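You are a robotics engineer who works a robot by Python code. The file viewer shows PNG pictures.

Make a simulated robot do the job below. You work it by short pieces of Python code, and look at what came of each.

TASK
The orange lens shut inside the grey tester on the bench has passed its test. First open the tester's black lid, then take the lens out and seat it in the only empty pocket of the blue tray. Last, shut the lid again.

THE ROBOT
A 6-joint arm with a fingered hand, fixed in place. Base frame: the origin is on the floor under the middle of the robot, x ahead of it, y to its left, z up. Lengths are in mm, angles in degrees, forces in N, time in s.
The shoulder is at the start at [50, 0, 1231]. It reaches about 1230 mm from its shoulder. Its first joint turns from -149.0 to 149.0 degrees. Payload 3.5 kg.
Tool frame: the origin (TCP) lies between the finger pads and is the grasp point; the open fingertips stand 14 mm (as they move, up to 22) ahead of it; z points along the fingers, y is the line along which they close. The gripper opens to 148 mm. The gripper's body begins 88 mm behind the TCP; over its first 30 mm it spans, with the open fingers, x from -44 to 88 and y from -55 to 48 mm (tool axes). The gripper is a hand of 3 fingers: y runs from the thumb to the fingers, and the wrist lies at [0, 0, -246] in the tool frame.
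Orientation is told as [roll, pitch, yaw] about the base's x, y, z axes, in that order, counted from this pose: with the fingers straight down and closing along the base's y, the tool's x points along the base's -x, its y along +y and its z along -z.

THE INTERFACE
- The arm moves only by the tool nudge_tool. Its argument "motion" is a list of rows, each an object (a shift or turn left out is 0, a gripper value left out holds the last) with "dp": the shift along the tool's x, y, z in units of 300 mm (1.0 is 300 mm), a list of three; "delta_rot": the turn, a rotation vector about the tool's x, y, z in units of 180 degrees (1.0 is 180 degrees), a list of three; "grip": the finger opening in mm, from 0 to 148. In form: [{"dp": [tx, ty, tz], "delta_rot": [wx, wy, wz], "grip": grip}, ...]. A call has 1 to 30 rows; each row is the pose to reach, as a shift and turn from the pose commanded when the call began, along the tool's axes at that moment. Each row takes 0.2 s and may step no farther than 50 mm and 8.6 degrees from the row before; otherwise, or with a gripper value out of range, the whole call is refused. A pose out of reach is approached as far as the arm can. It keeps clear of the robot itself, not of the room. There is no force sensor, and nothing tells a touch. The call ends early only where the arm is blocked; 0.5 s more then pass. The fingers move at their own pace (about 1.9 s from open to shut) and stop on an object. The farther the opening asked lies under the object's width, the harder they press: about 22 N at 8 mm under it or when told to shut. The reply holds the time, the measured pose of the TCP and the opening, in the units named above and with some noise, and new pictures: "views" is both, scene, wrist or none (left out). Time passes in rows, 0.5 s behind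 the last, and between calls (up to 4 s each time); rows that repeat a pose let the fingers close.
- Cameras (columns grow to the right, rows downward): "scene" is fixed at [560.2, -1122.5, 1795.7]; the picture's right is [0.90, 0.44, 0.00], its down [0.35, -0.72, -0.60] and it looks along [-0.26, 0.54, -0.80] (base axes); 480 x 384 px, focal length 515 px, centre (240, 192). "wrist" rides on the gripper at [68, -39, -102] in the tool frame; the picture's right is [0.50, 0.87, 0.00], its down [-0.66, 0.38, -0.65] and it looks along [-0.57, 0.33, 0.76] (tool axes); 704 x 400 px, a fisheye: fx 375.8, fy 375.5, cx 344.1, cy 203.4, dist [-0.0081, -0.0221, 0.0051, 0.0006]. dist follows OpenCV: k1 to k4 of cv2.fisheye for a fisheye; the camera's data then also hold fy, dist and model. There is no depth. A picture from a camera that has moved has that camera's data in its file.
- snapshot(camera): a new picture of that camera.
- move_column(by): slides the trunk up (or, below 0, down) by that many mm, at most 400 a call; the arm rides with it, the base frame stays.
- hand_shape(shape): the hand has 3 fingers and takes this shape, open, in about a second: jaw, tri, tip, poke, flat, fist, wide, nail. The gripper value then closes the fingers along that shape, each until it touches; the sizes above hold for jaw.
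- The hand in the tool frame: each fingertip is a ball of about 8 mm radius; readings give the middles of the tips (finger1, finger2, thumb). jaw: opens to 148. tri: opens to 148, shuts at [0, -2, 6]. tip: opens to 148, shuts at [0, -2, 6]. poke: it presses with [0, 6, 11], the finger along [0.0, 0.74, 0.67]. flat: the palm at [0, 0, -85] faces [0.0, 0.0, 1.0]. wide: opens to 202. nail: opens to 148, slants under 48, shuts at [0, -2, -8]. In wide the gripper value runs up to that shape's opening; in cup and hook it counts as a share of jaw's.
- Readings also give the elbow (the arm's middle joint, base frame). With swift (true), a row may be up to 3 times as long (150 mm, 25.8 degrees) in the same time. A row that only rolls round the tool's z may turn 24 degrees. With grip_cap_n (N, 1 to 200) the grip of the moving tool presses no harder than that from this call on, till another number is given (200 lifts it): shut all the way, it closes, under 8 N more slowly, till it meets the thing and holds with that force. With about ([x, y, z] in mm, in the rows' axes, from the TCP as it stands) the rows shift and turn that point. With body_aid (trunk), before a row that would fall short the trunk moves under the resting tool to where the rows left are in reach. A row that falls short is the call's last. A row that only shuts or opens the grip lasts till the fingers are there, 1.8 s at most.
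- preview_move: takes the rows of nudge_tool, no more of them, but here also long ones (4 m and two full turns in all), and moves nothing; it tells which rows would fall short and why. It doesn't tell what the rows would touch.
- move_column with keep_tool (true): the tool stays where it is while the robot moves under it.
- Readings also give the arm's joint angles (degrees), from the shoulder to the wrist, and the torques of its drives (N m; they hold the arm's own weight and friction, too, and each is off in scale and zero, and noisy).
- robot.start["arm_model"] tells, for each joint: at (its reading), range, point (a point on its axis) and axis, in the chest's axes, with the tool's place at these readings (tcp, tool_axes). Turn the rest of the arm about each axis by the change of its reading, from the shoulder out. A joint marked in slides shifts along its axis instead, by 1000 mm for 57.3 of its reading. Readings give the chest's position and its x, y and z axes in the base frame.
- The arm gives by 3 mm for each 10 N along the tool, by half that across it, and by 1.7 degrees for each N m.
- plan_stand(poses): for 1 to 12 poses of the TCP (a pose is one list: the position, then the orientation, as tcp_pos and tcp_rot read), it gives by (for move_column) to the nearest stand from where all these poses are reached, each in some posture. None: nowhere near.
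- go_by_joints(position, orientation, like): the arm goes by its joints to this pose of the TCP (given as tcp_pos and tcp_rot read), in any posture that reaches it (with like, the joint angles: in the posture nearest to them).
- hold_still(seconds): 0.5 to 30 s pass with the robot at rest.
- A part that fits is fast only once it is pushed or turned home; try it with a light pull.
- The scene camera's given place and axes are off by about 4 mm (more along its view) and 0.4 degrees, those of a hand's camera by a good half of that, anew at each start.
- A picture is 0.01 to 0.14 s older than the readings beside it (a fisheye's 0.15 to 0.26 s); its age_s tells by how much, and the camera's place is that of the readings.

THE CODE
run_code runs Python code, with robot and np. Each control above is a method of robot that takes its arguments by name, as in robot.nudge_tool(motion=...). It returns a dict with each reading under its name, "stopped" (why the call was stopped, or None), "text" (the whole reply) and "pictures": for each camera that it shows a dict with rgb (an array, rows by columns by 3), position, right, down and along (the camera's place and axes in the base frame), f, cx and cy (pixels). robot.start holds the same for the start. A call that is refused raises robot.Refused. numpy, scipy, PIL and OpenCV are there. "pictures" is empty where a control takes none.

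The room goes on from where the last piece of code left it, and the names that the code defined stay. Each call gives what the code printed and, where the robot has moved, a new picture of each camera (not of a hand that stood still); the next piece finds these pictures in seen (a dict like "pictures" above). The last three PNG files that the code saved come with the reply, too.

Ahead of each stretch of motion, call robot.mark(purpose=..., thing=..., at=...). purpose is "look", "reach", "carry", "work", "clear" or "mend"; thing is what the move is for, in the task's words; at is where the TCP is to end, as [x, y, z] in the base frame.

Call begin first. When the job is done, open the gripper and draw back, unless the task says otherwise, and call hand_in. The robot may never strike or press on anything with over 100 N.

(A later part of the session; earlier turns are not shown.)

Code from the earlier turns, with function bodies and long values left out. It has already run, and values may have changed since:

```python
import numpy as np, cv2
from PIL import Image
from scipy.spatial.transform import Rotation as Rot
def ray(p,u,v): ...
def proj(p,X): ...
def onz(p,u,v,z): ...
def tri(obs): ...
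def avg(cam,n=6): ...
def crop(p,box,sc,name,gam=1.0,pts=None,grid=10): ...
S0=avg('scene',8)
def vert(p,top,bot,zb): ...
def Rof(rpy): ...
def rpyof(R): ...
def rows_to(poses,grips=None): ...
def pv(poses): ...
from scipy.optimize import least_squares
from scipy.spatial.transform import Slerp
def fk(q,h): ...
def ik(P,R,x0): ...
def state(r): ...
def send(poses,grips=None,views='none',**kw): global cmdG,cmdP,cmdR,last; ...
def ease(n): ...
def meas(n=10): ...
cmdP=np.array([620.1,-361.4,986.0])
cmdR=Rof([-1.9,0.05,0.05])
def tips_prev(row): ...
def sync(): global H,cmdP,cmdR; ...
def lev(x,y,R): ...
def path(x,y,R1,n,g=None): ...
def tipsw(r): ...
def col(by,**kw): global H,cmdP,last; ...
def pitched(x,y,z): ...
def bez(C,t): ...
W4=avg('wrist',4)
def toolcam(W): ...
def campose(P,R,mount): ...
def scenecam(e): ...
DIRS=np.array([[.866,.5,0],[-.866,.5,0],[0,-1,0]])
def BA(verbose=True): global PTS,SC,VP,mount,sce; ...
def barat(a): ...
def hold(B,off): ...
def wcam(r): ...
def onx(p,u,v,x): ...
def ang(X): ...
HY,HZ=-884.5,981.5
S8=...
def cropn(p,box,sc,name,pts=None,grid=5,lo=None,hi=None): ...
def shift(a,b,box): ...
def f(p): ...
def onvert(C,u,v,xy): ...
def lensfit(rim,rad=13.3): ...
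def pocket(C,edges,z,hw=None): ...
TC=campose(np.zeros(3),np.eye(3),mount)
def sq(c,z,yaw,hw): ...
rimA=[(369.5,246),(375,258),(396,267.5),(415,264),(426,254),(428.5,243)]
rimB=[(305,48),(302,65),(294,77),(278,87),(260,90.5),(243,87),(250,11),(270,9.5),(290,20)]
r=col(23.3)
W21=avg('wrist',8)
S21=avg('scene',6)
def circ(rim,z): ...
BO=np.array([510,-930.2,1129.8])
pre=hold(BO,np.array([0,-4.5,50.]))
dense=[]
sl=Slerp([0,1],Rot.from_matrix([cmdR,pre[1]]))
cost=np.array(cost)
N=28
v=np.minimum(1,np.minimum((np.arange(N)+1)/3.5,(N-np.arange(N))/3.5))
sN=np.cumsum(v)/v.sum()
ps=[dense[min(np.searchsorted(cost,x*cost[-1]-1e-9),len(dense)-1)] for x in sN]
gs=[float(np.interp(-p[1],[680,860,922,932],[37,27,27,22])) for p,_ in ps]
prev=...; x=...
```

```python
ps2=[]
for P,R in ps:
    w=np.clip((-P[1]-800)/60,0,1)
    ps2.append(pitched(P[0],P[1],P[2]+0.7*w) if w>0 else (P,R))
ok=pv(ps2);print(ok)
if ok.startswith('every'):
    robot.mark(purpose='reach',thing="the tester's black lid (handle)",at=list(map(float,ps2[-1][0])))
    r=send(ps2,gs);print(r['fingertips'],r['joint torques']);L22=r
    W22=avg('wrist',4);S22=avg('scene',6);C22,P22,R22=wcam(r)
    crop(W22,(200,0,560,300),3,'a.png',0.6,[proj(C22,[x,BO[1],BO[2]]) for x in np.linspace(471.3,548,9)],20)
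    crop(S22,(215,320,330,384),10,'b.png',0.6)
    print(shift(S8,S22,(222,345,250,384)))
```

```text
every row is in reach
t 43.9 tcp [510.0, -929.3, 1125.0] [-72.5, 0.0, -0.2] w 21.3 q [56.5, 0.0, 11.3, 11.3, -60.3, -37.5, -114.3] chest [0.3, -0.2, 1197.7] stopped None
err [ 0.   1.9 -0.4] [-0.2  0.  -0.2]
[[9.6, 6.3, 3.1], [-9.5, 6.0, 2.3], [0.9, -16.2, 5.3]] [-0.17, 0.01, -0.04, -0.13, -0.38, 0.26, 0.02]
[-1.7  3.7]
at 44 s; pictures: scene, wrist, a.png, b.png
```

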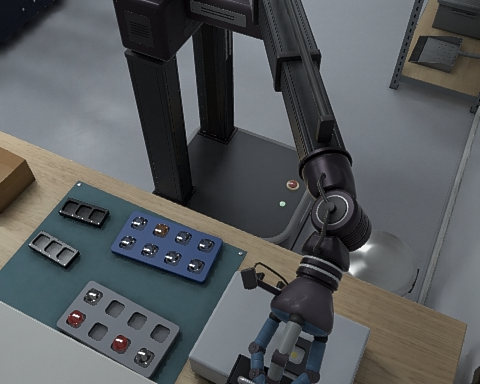

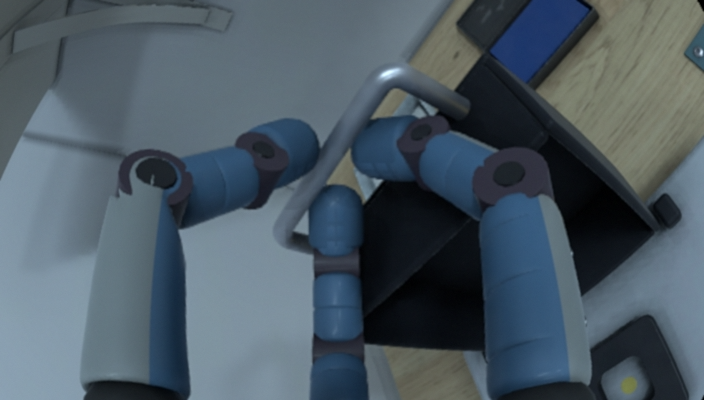

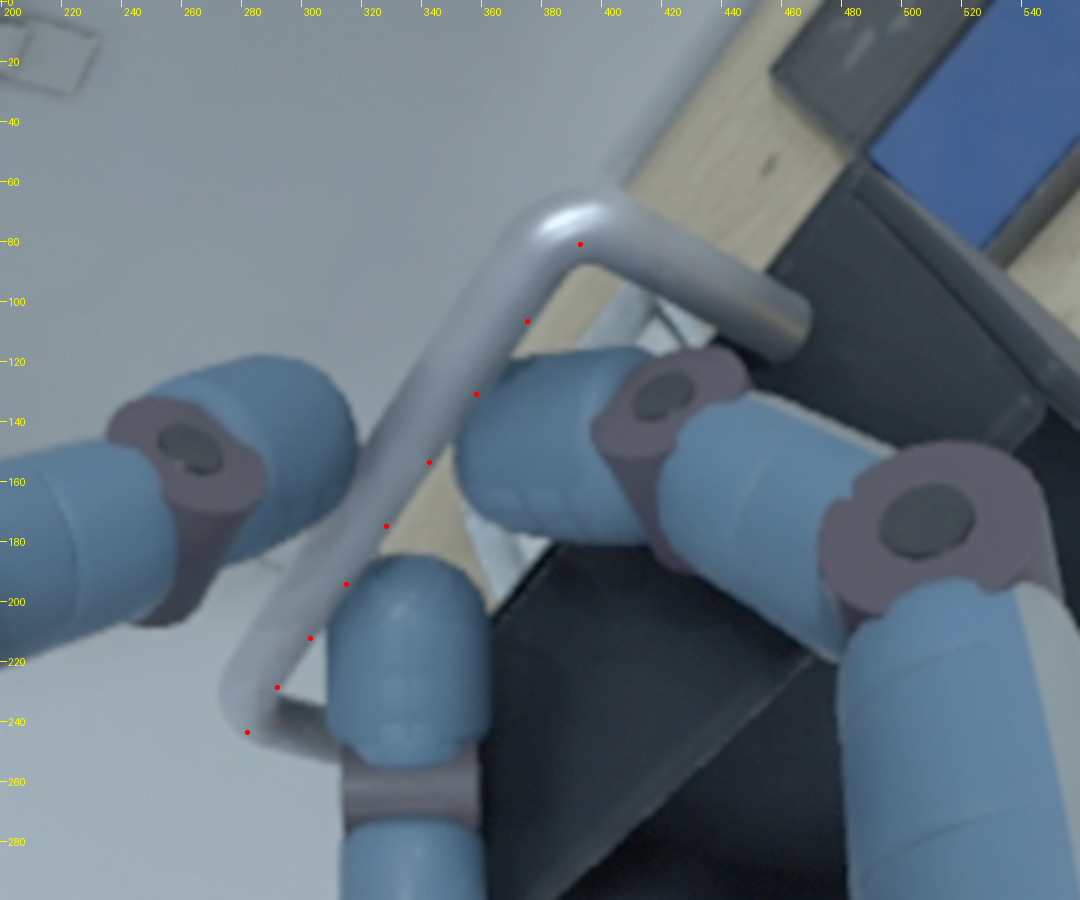

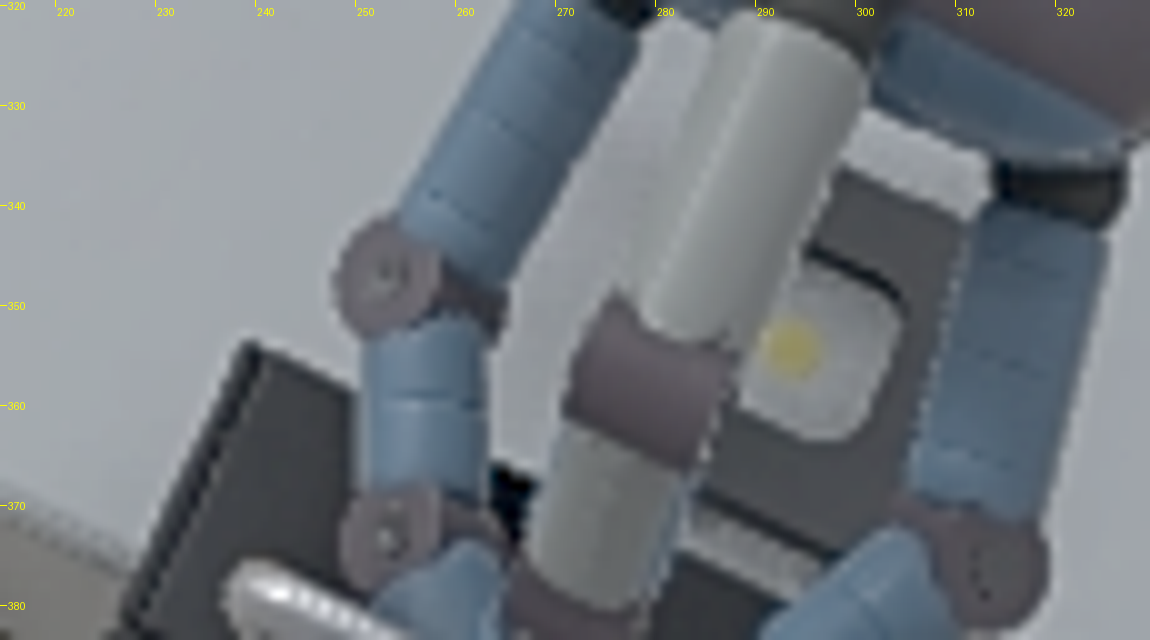

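```python
RAD=155.0;BARC=np.array([510,-732.5,1009.6]);BAR=BARC.copy();A0=np.degrees(np.arctan2(BAR[2]-HZ,BAR[1]-HY))
for a in (95,96,97,98,99,100):
    B=barat(a);print(a,B,proj(SC,[471.3,B[1],B[2]]),cmdR.T@(B-cmdP),proj(C22,[471.3,B[1],B[2]]),proj(C22,[548,B[1],B[2]]))
print(ang(BO))
W22b=avg('wrist',4);print(np.abs(W22b['rgb'].astype(int)-W22['rgb']).mean())
```

```text
95 [ 510.  -925.9 1130.9] [244.1 371.1] [ 0.  -3.5 -6.7] [395.9  87.7] [281.4 252.5]
96 [ 510.  -928.5 1130.1] [243.2 373.1] [ 0.  -3.6 -4. ] [394.5  83.8] [282.  247.3]
97 [ 510.  -931.  1129.3] [242.3 375.1] [ 0.  -3.7 -1.3] [393.3  80.2] [282.8 242.2]
98 [ 510.  -933.6 1128.5] [241.4 377.2] [ 0.  -3.7  1.4] [392.3  76.8] [283.6 237.3]
99 [ 510.  -936.2 1127.6] [240.6 379.2] [ 0.  -3.6  4.1] [391.4  73.7] [284.5 232.5]
100 [ 510.  -938.7 1126.7] [239.7 381.3] [ 0.  -3.5  6.8] [390.8  70.7] [285.5 227.9]
(np.float64(96.6532312854009), np.float64(155.18176439259864))
2.3641761363636364
at 44 s; pictures: none, as the robot has not moved
```

```python
P,R=hold(barat(98.6),np.array([0,-2.8,-0.5]));print(P-cmdP)
robot.mark(purpose='reach',thing="the tester's black lid (handle)",at=list(map(float,P)))
r=send([(P,R),(P,R)],[14,0],grip_cap_n=14);print(r['fingertips'],r['joint torques']);L23=r
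W23=avg('wrist',4);S23=avg('scene',6);C23,P23,R23=wcam(r)
crop(W23,(200,0,560,300),3,'a.png',0.6,[proj(C23,[x,*barat(98.6)[1:]]) for x in np.linspace(471.3,548,9)],20)
crop(S23,(215,320,330,384),10,'b.png',0.6)
```

```text
[ 0.  -3.6 -0.3]
t 45.5 tcp [510.6, -934.5, 1124.5] [-72.5, 0.0, -0.2] w 14.7 q [56.7, 0.0, 11.4, 11.4, -60.3, -37.3, -114.4] chest [0.6, -0.5, 1197.7] stopped None
err [ 0.6  0.3 -0.7] [-0.3  0.  -0.2]
[[5.7, 5.2, 2.8], [-6.0, 5.5, 2.9], [0.6, -12.4, 4.0]] [0.31, 0.02, -0.63, -0.64, -0.7, 0.33, -0.06]
at 46 s; pictures: scene, wrist, a.png, b.png
```

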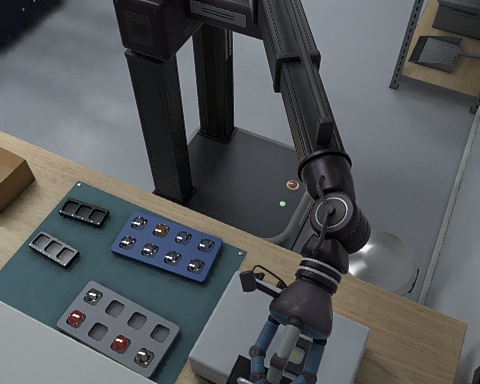

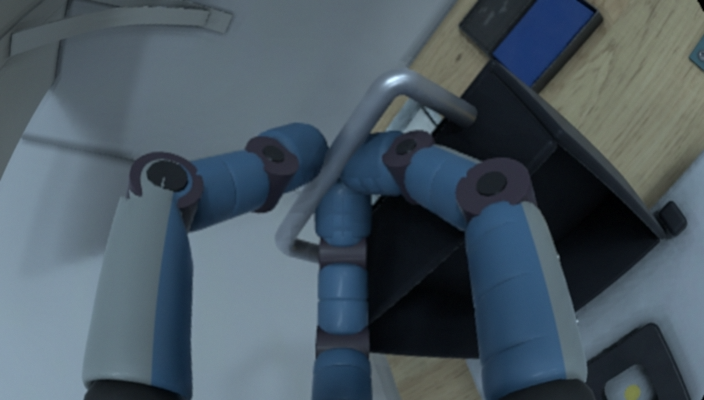

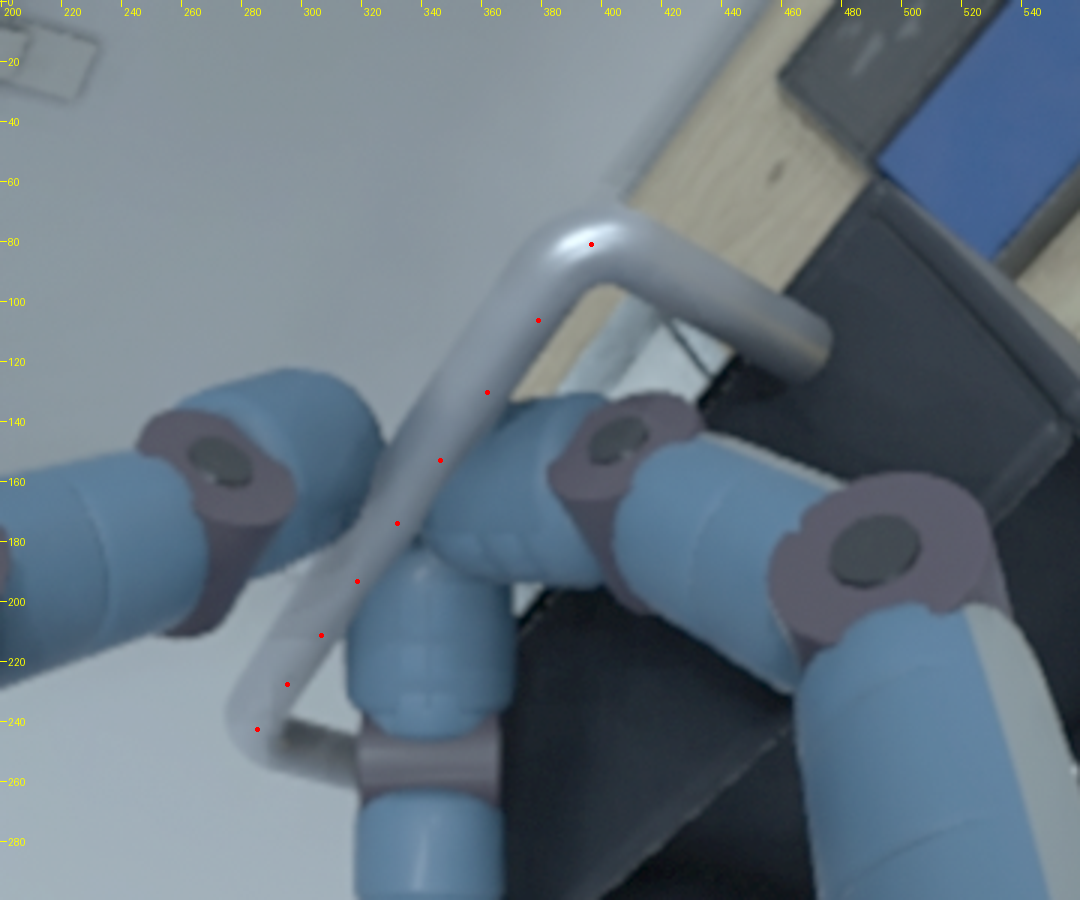

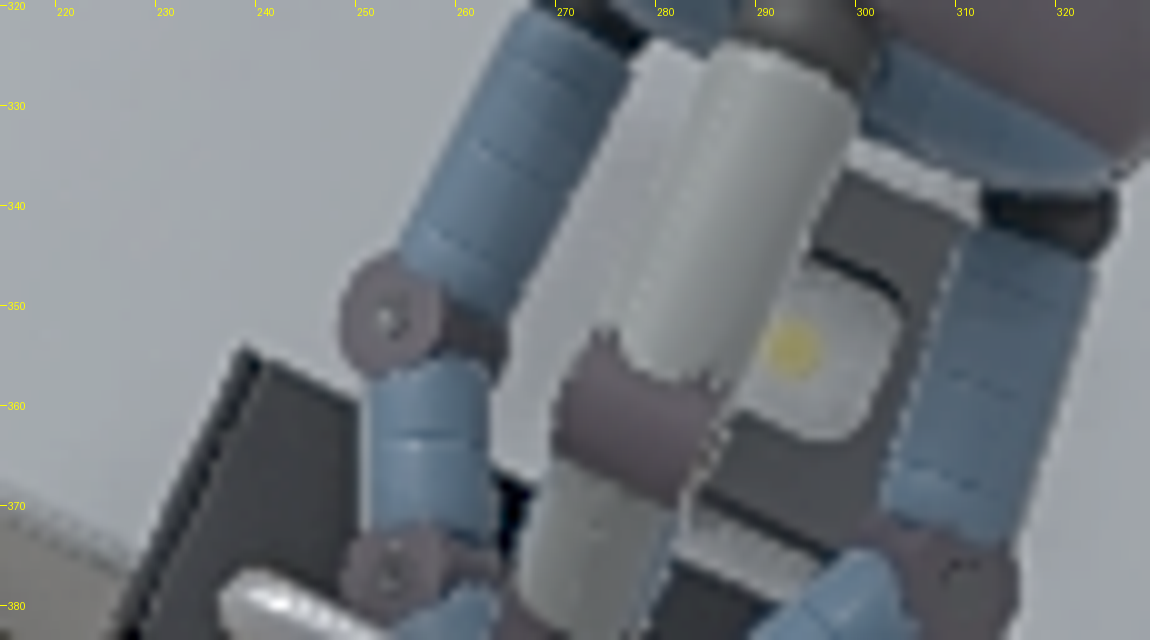

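```python
a0=99.0;o0=cmdR.T@(barat(a0)-cmdP);o1=np.array([0,-4.5,-1.0]);print(o0)
n=22;v=np.minimum(1,np.minimum((np.arange(n)+1)/4.,(n-np.arange(n))/7.));tt=np.cumsum(v)/v.sum()
ps=[hold(barat(a0+(-0.6-a0)*t),o0*(1-t)+o1*t) for t in tt]
print(np.array([np.r_[p,rpyof(R)[0]] for p,R in ps])[[0,5,10,15,18,19,20,21]]);ok=pv(ps);print(ok)
if ok.startswith('every'):
    robot.mark(purpose='work',thing="shut the tester's black lid",at=list(map(float,ps[-1][0])))
    r=send(ps,[0]*n);print(r['fingertips'],r['joint torques']);L24=r
    W24=avg('wrist',4);S24=avg('scene',8);C24,P24,R24=wcam(r)
    crop(W24,(100,0,520,320),3,'a.png',0.6,[proj(C24,X) for X in [PTS['hL'],PTS['hR'],PTS['lidFR'],PTS['lidBR'],PTS['bodyFR']]],20)
    crop(S24,(225,270,385,384),7,'b.png',0.6)
    print(shift(S0,S24,(240,290,285,375)),shift(S0,S24,(330,315,355,384)))
```

```text
[ 0.  -2.8  0.6]
[[ 510.  -931.2 1126.4  -72.5]
 [ 510.  -866.9 1132.6  -74. ]
 [ 510.  -795.3 1105.6  -67.3]
 [ 510.  -744.3 1048.   -51.7]
 [ 510.  -731.9 1017.3  -41.9]
 [ 510.  -730.2 1011.   -39.6]
 [ 510.  -729.3 1006.7  -38. ]
 [ 510.  -728.8 1004.6  -37.2]]
every row is in reach
t 50.3 tcp [509.2, -730.4, 1003.9] [-37.3, 0.0, -0.1] w 8.2 q [51.7, 0.0, 8.6, 8.6, -25.4, -61.7, -135.1] chest [-1.0, -0.4, 1199.5] stopped None
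err [-0.8 -1.6 -0.7] [-0.1  0.  -0.1]
[[4.8, 1.7, 2.6], [-5.9, 2.8, 2.7], [0.3, -8.6, 4.3]] [-2.68, 0.02, -4.35, -4.31, 0.34, -0.32, -0.06]
[ 0.1 -0.2] [ 1.1 -2. ]
at 50 s; pictures: scene, wrist, a.png, b.png
```

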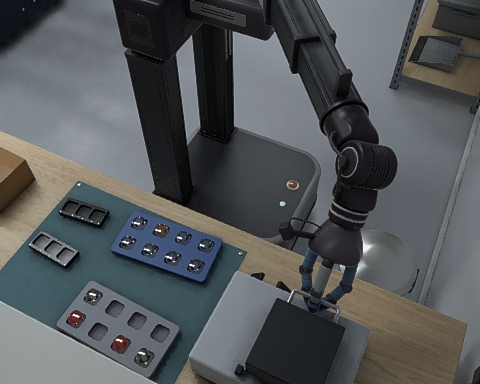

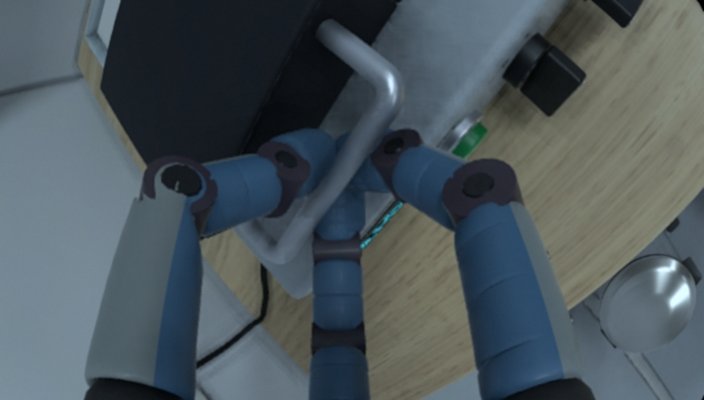

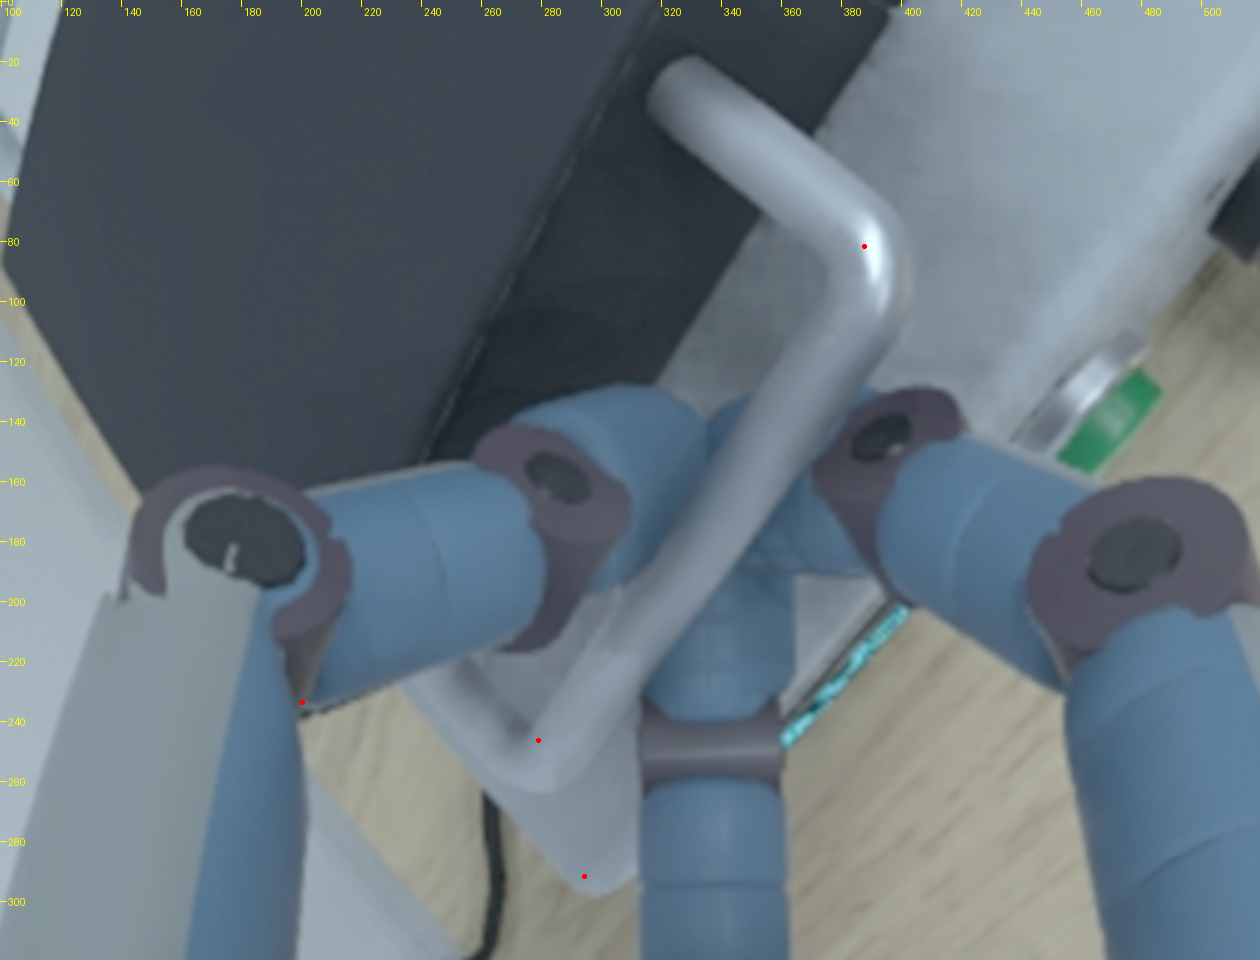

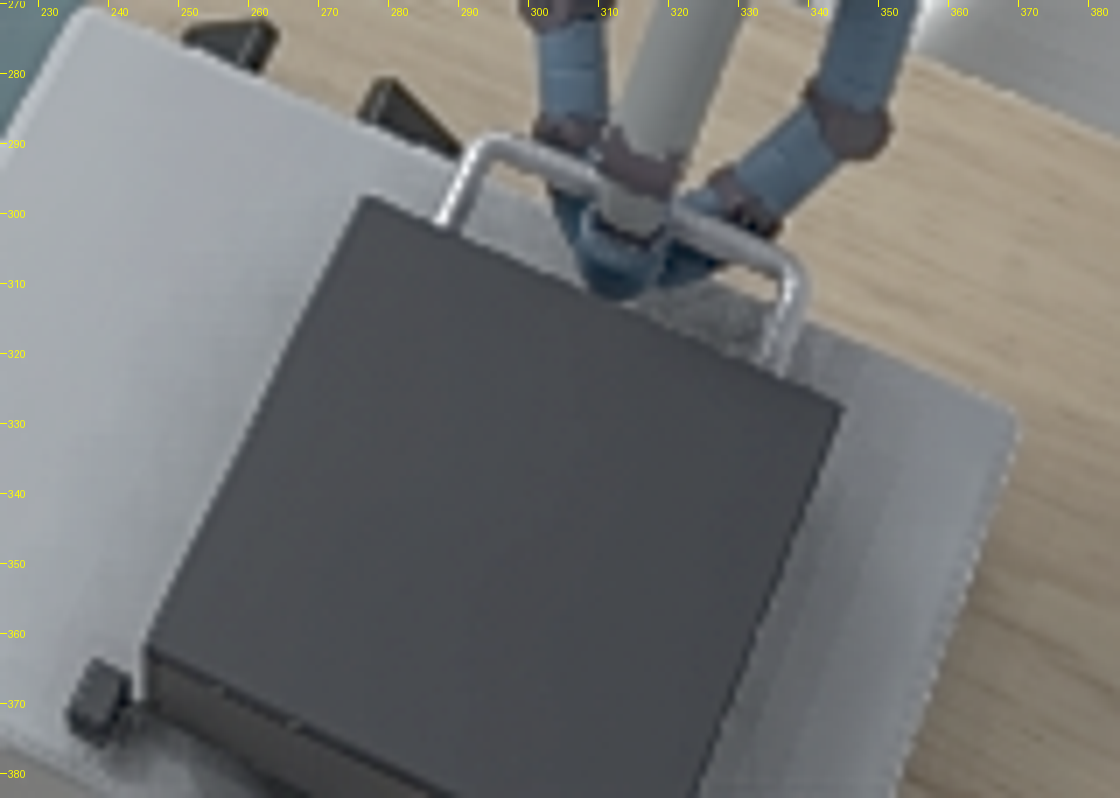

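```python
crop(W24,(440,0,680,170),5,'a.png',0.6,[proj(C24,PTS[k]) for k in ('zero','one','knobB','knobT')],10)
crop(W24,(280,0,440,130),7,'b.png',0.5,[proj(C24,PTS[k]) for k in ('hL','rootL')],10)
crop(W4,(280,0,440,130),7,'c.png',0.5,None,10)
```

```text
at 50 s; pictures: a.png, b.png, c.png
```

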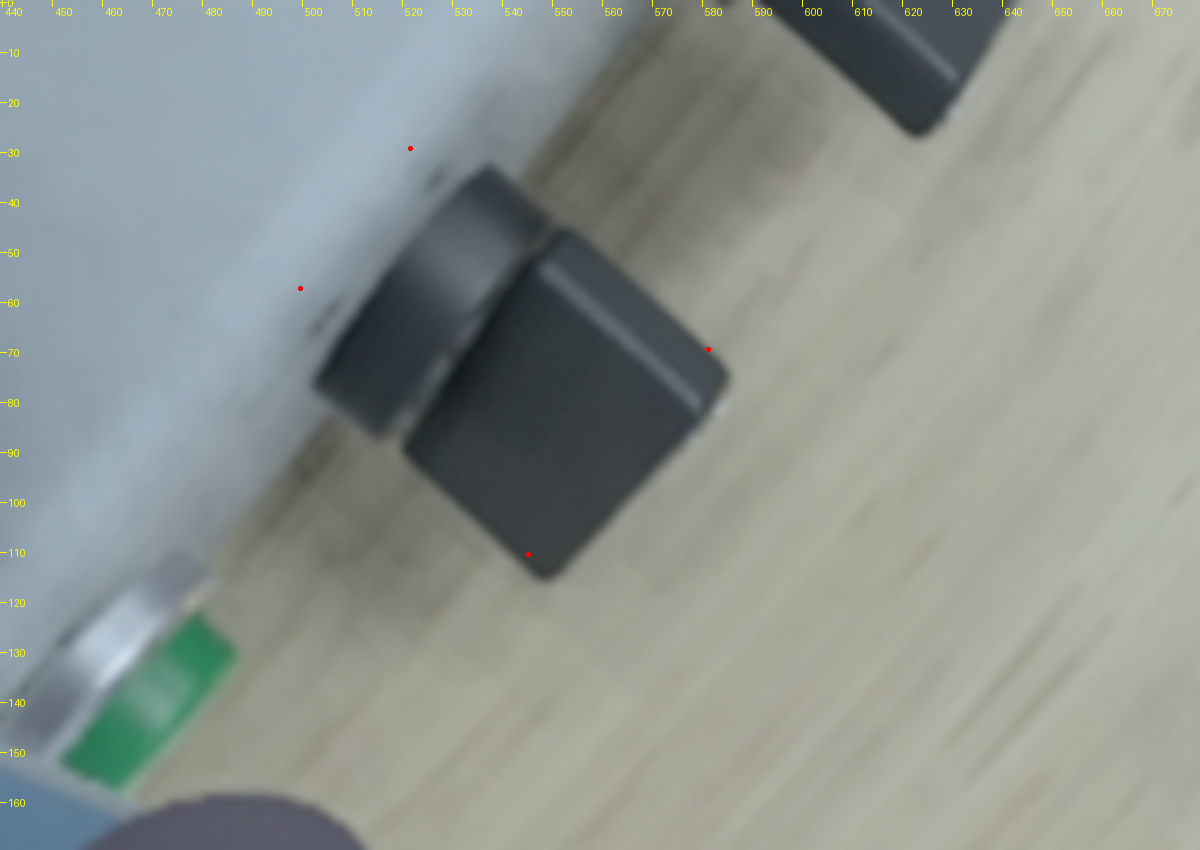

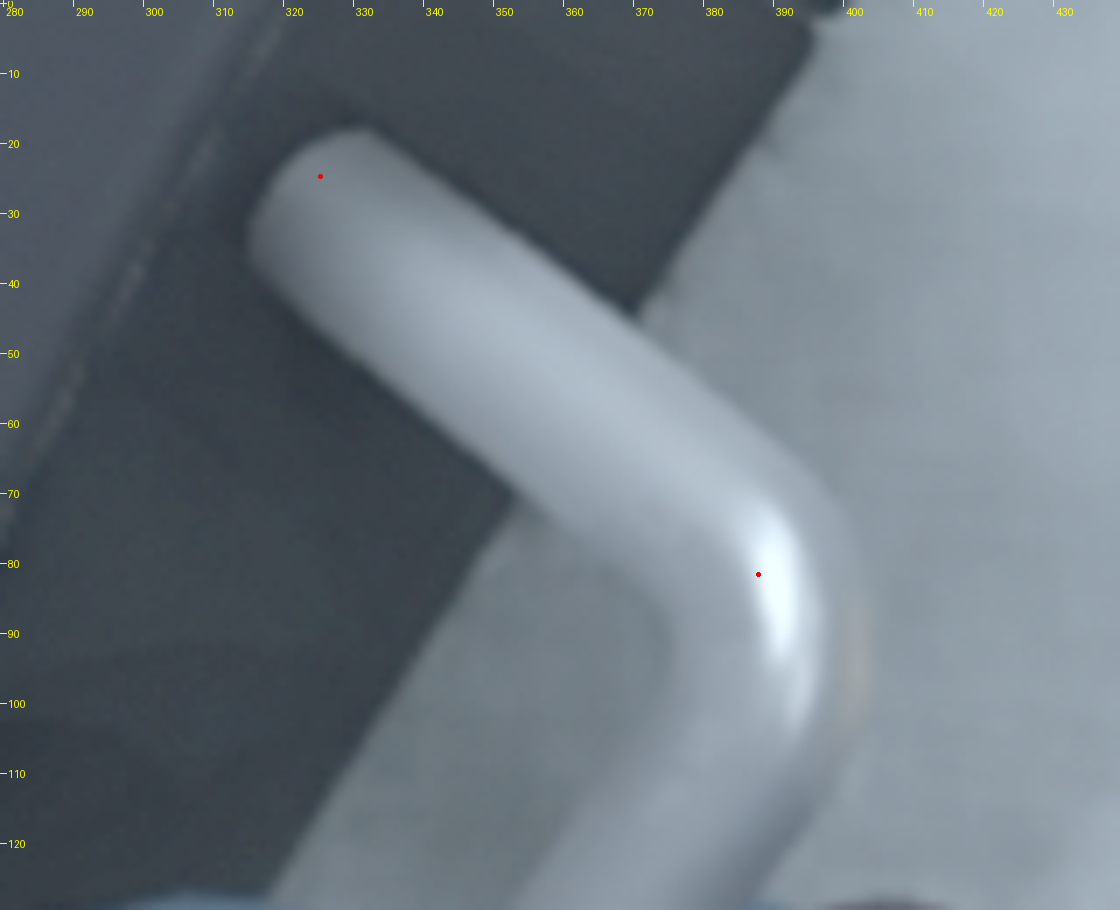

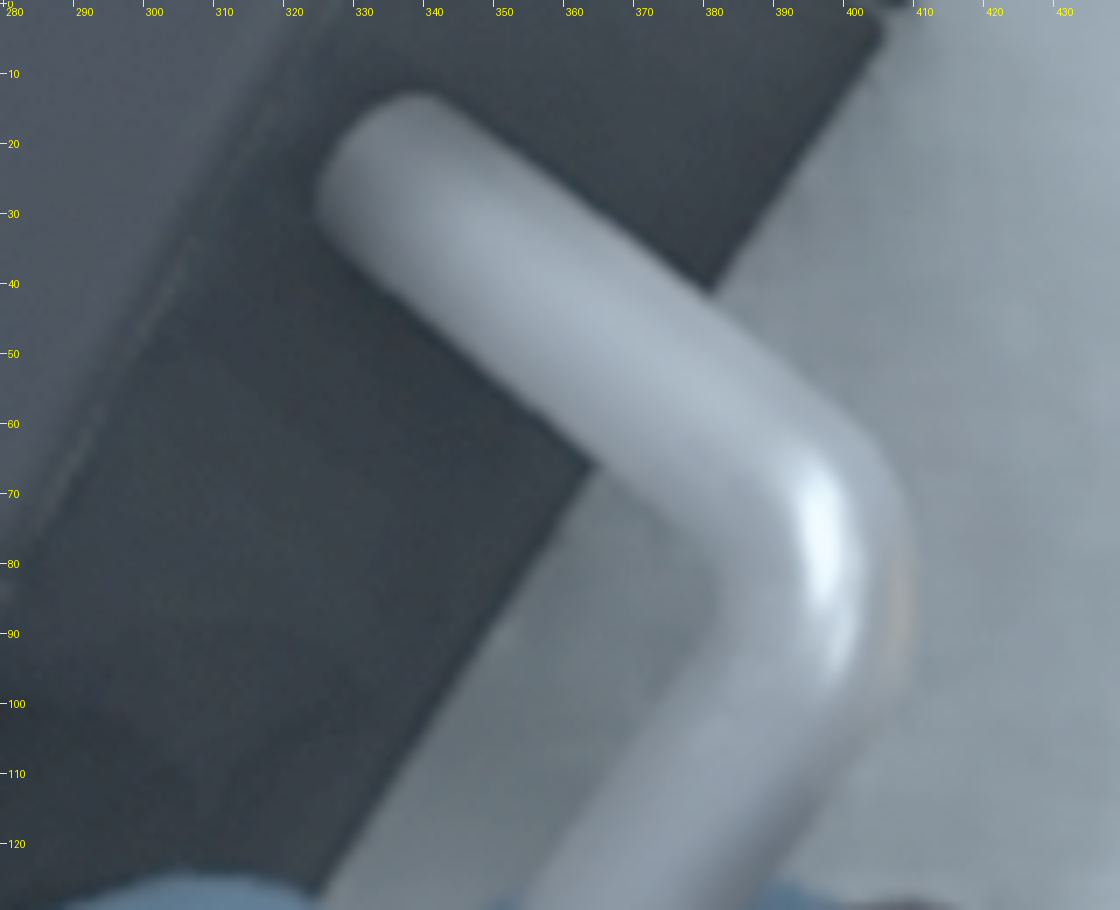

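```python
def lidangle(P,R,fixed,lid):
    def f(x):
        C=campose(P+x[:3],Rot.from_rotvec(np.radians(x[3:6])).as_matrix()@R,mount)
        M=Rot.from_euler('x',x[6],degrees=True).as_matrix();h=np.array([0,HY,HZ])
        r=[x[:3]/2.5,x[3:6]/.6]+[(proj(C,PTS[k])-uv)/.7 for k,uv in fixed.items()]+[(proj(C,h+M@(PTS[k]-h))-uv)/.8 for k,uv in lid.items()]
        return np.concatenate(r)
    o=least_squares(f,np.zeros(7));print(np.round(o.x,2).tolist(),'sd',np.sqrt(np.linalg.inv(o.jac.T@o.jac)[6,6]).round(2),o.fun[6:])
lidangle(P24,R24,{'zero':(504.2,63),'one':(526.6,35),'knobB':(548.5,115.7),'knobT':(585.7,74.5),'bodyFR':(297,295.5)},{'hL':(389,85.5),'hR':(279,253),'rootL':(326.5,29.2),'lidBR':(100.5,86)})
```

```text
[-0.35, -2.37, 0.17, -0.39, 0.18, -0.04, 0.81] sd 0.21 [ 0.3 -0.4 -0.4 -0.6  0.6 -0.2 -0.7  0.7  0.2  0.1  0.4  1.4 -0.9 -0.6  0.2 -1.   0.1  0.5]
at 50 s; pictures: none, as the robot has not moved
```

```python
ps=[hold(barat(a),o1) for a in (-1.3,-1.7)]
robot.mark(purpose='work',thing="shut the tester's black lid",at=list(map(float,ps[-1][0])))
ok=pv(ps);print(ok)
r=send(ps,[0,0]);print(r['fingertips'],r['joint torques'])
seq=[((-5.5,-3.5),14),((-5.2,-2.5),24),((-5.2,3),25),((-5.2,12),26),((-5.2,25),28),((-4,42),42),((-1,62),58),((3,82),74),((7,100),90),((10,114),106),((12,122),122),((13,126),137),((13,127),148)]
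ps=[hold(BARC,np.array([0,y,z])) for (y,z),g in seq];gs=[g for _,g in seq]
print(np.array([np.r_[p,rpyof(R)[0]] for p,R in ps]));ok=pv(ps);print(ok)
if ok.startswith('every'):
    robot.mark(purpose='clear',thing="the tester's black lid",at=list(map(float,ps[-1][0])))
    r=send(ps,gs);L25=r
    W25=avg('wrist',6);S25=avg('scene',8);C25,P25,R25=wcam(r)
    crop(W25,(200,0,560,240),4,'a.png',0.6,[proj(C25,PTS[k]) for k in PTS if k in('hL','hR','rootL','lidFR','lidBR','bodyFR','zero','one','knobB','knobT','disp')],10)
    crop(S25,(0,170,400,384),3,'b.png',0.7,None,20)
    d=np.abs(S25['rgb'].astype(int)-S0['rgb']).max(2);Image.fromarray(np.clip(d*4,0,255).astype(np.uint8)).resize((960,768)).save('c.png')
```

```text
every row is in reach
t 51.0 tcp [508.8, -730.5, 1001.4] [-36.3, 0.1, 0.0] w 8.2 q [51.8, 0.0, 8.7, 8.7, -24.4, -62.3, -135.8] chest [-1.0, -0.5, 1199.6] stopped None
err [-1.2 -2.2 -0.3] [-0.3  0.1  0. ]
[[4.8, 1.7, 2.6], [-5.9, 2.8, 2.7], [0.3, -8.6, 4.3]] [-2.66, 0.0, -4.16, -3.9, 0.38, -0.3, -0.06]
[[ 510.  -730.2 1003.5  -36.8]
 [ 510.  -729.9 1004.5  -37.1]
 [ 510.  -726.6 1008.7  -38.7]
 [ 510.  -720.7 1015.2  -41.1]
 [ 510.  -711.4 1023.9  -44.1]
 [ 510.  -698.8 1034.9  -47.7]
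 [ 510.  -683.4 1047.4  -51.5]
 [ 510.  -667.1 1059.2  -54.9]
 [ 510.  -651.7 1069.   -57.7]
 [ 510.  -639.2 1075.9  -59.6]
 [ 510.  -632.  1079.9  -60.6]
 [ 510.  -628.4 1081.8  -61.2]
 [ 510.  -627.4 1082.1  -61.2]]
every row is in reach
t 54.1 tcp [509.1, -627.4, 1081.3] [-61.4, -0.1, 0.1] w 103.1 q [41.9, 0.0, 5.1, 5.1, -53.6, -54.0, -113.3] chest [0.2, -0.2, 1200.0] stopped None
err [-0.9  0.  -0.8] [-0.2 -0.1  0.1]
at 55 s; pictures: scene, wrist, a.png, b.png, c.png
```

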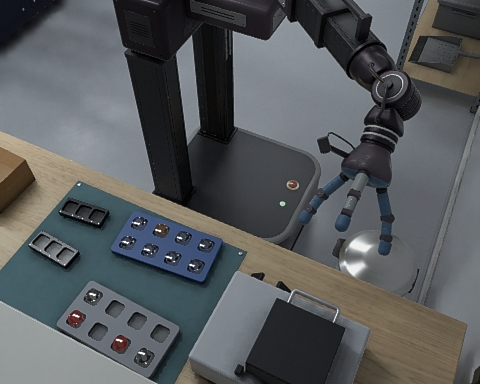

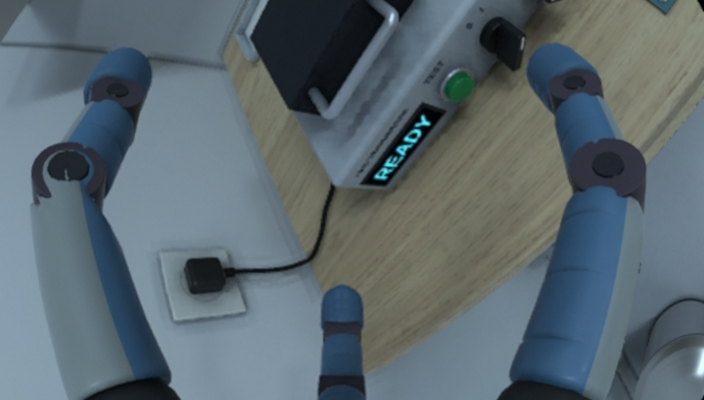

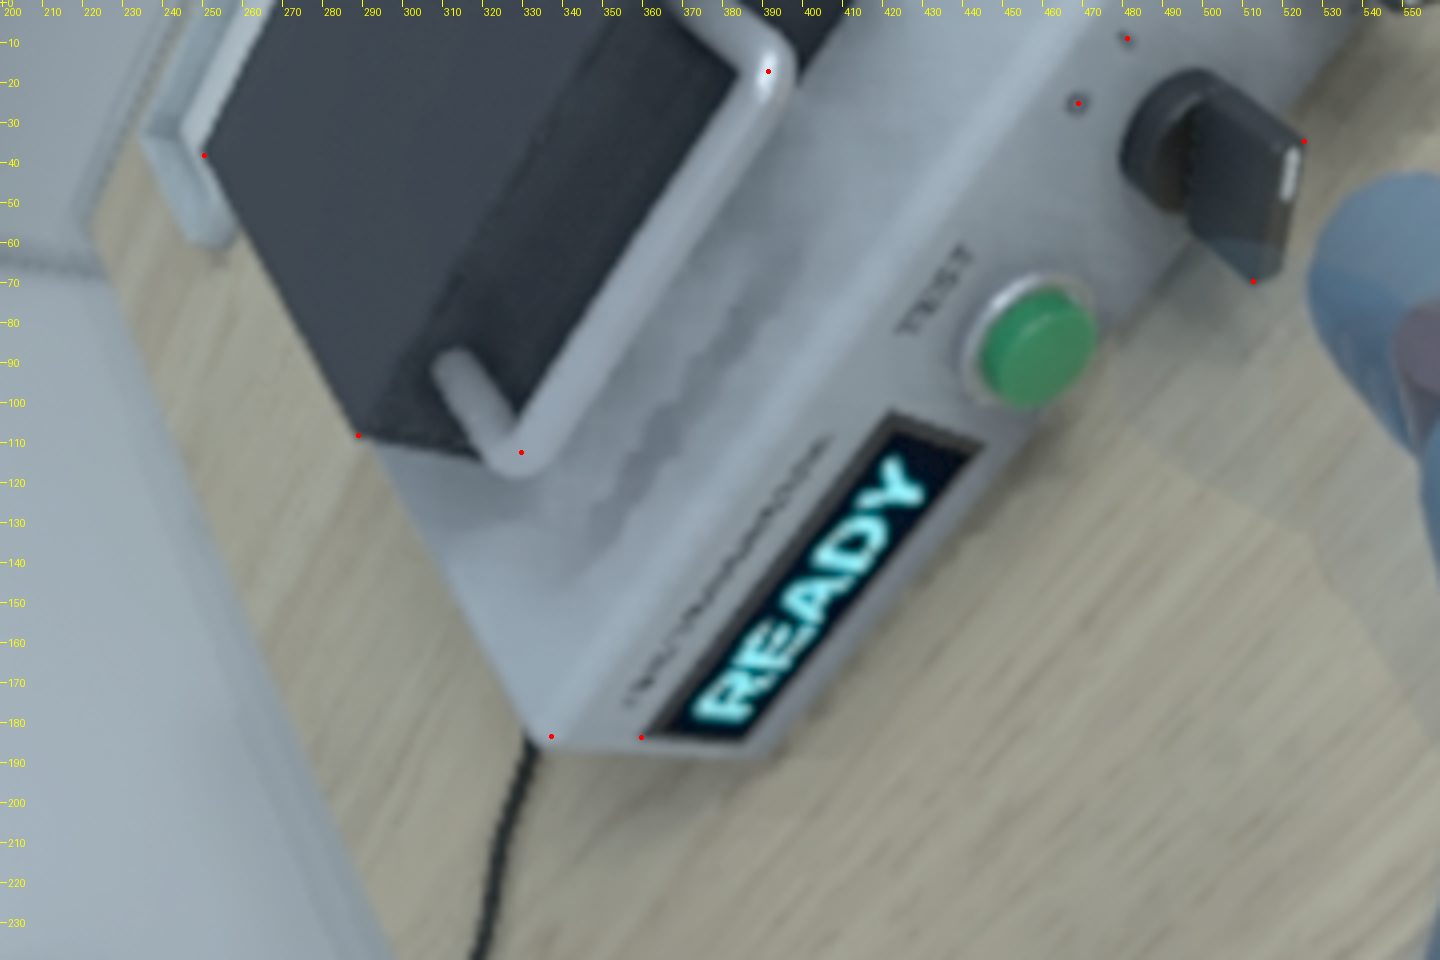

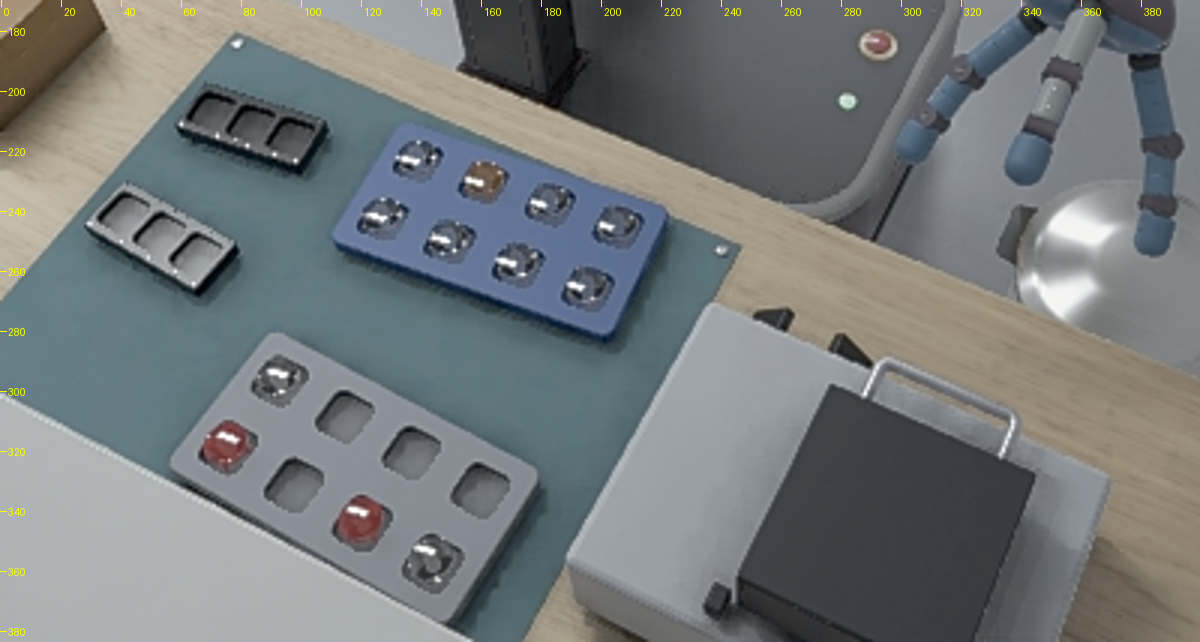

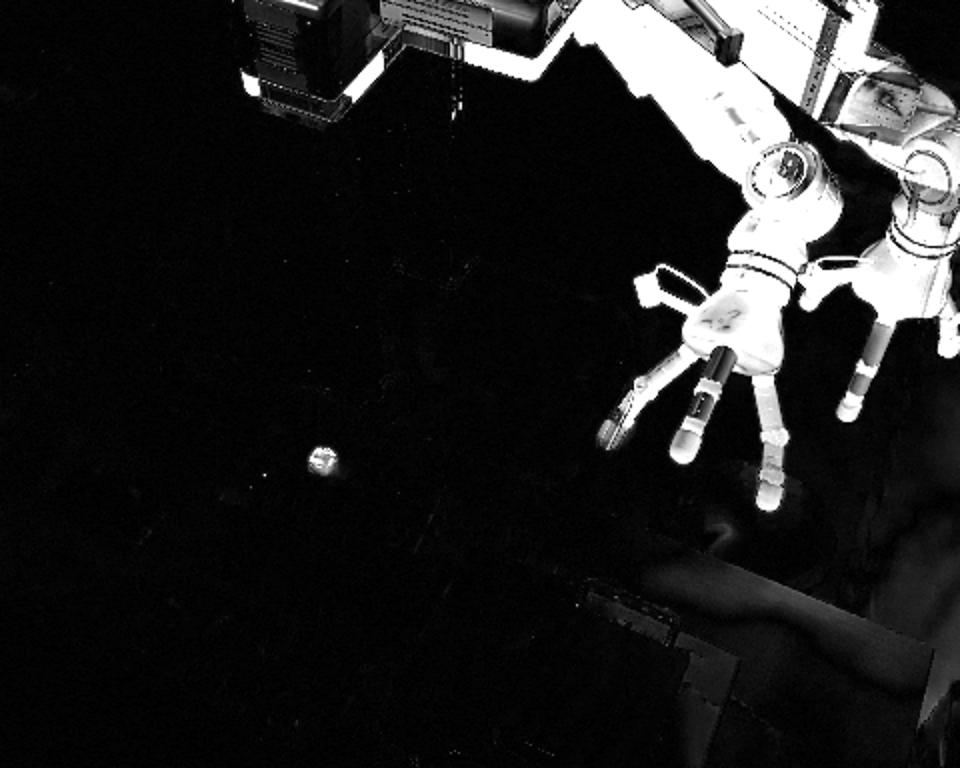

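Request:
hand_in()

```text
Handed in.
```

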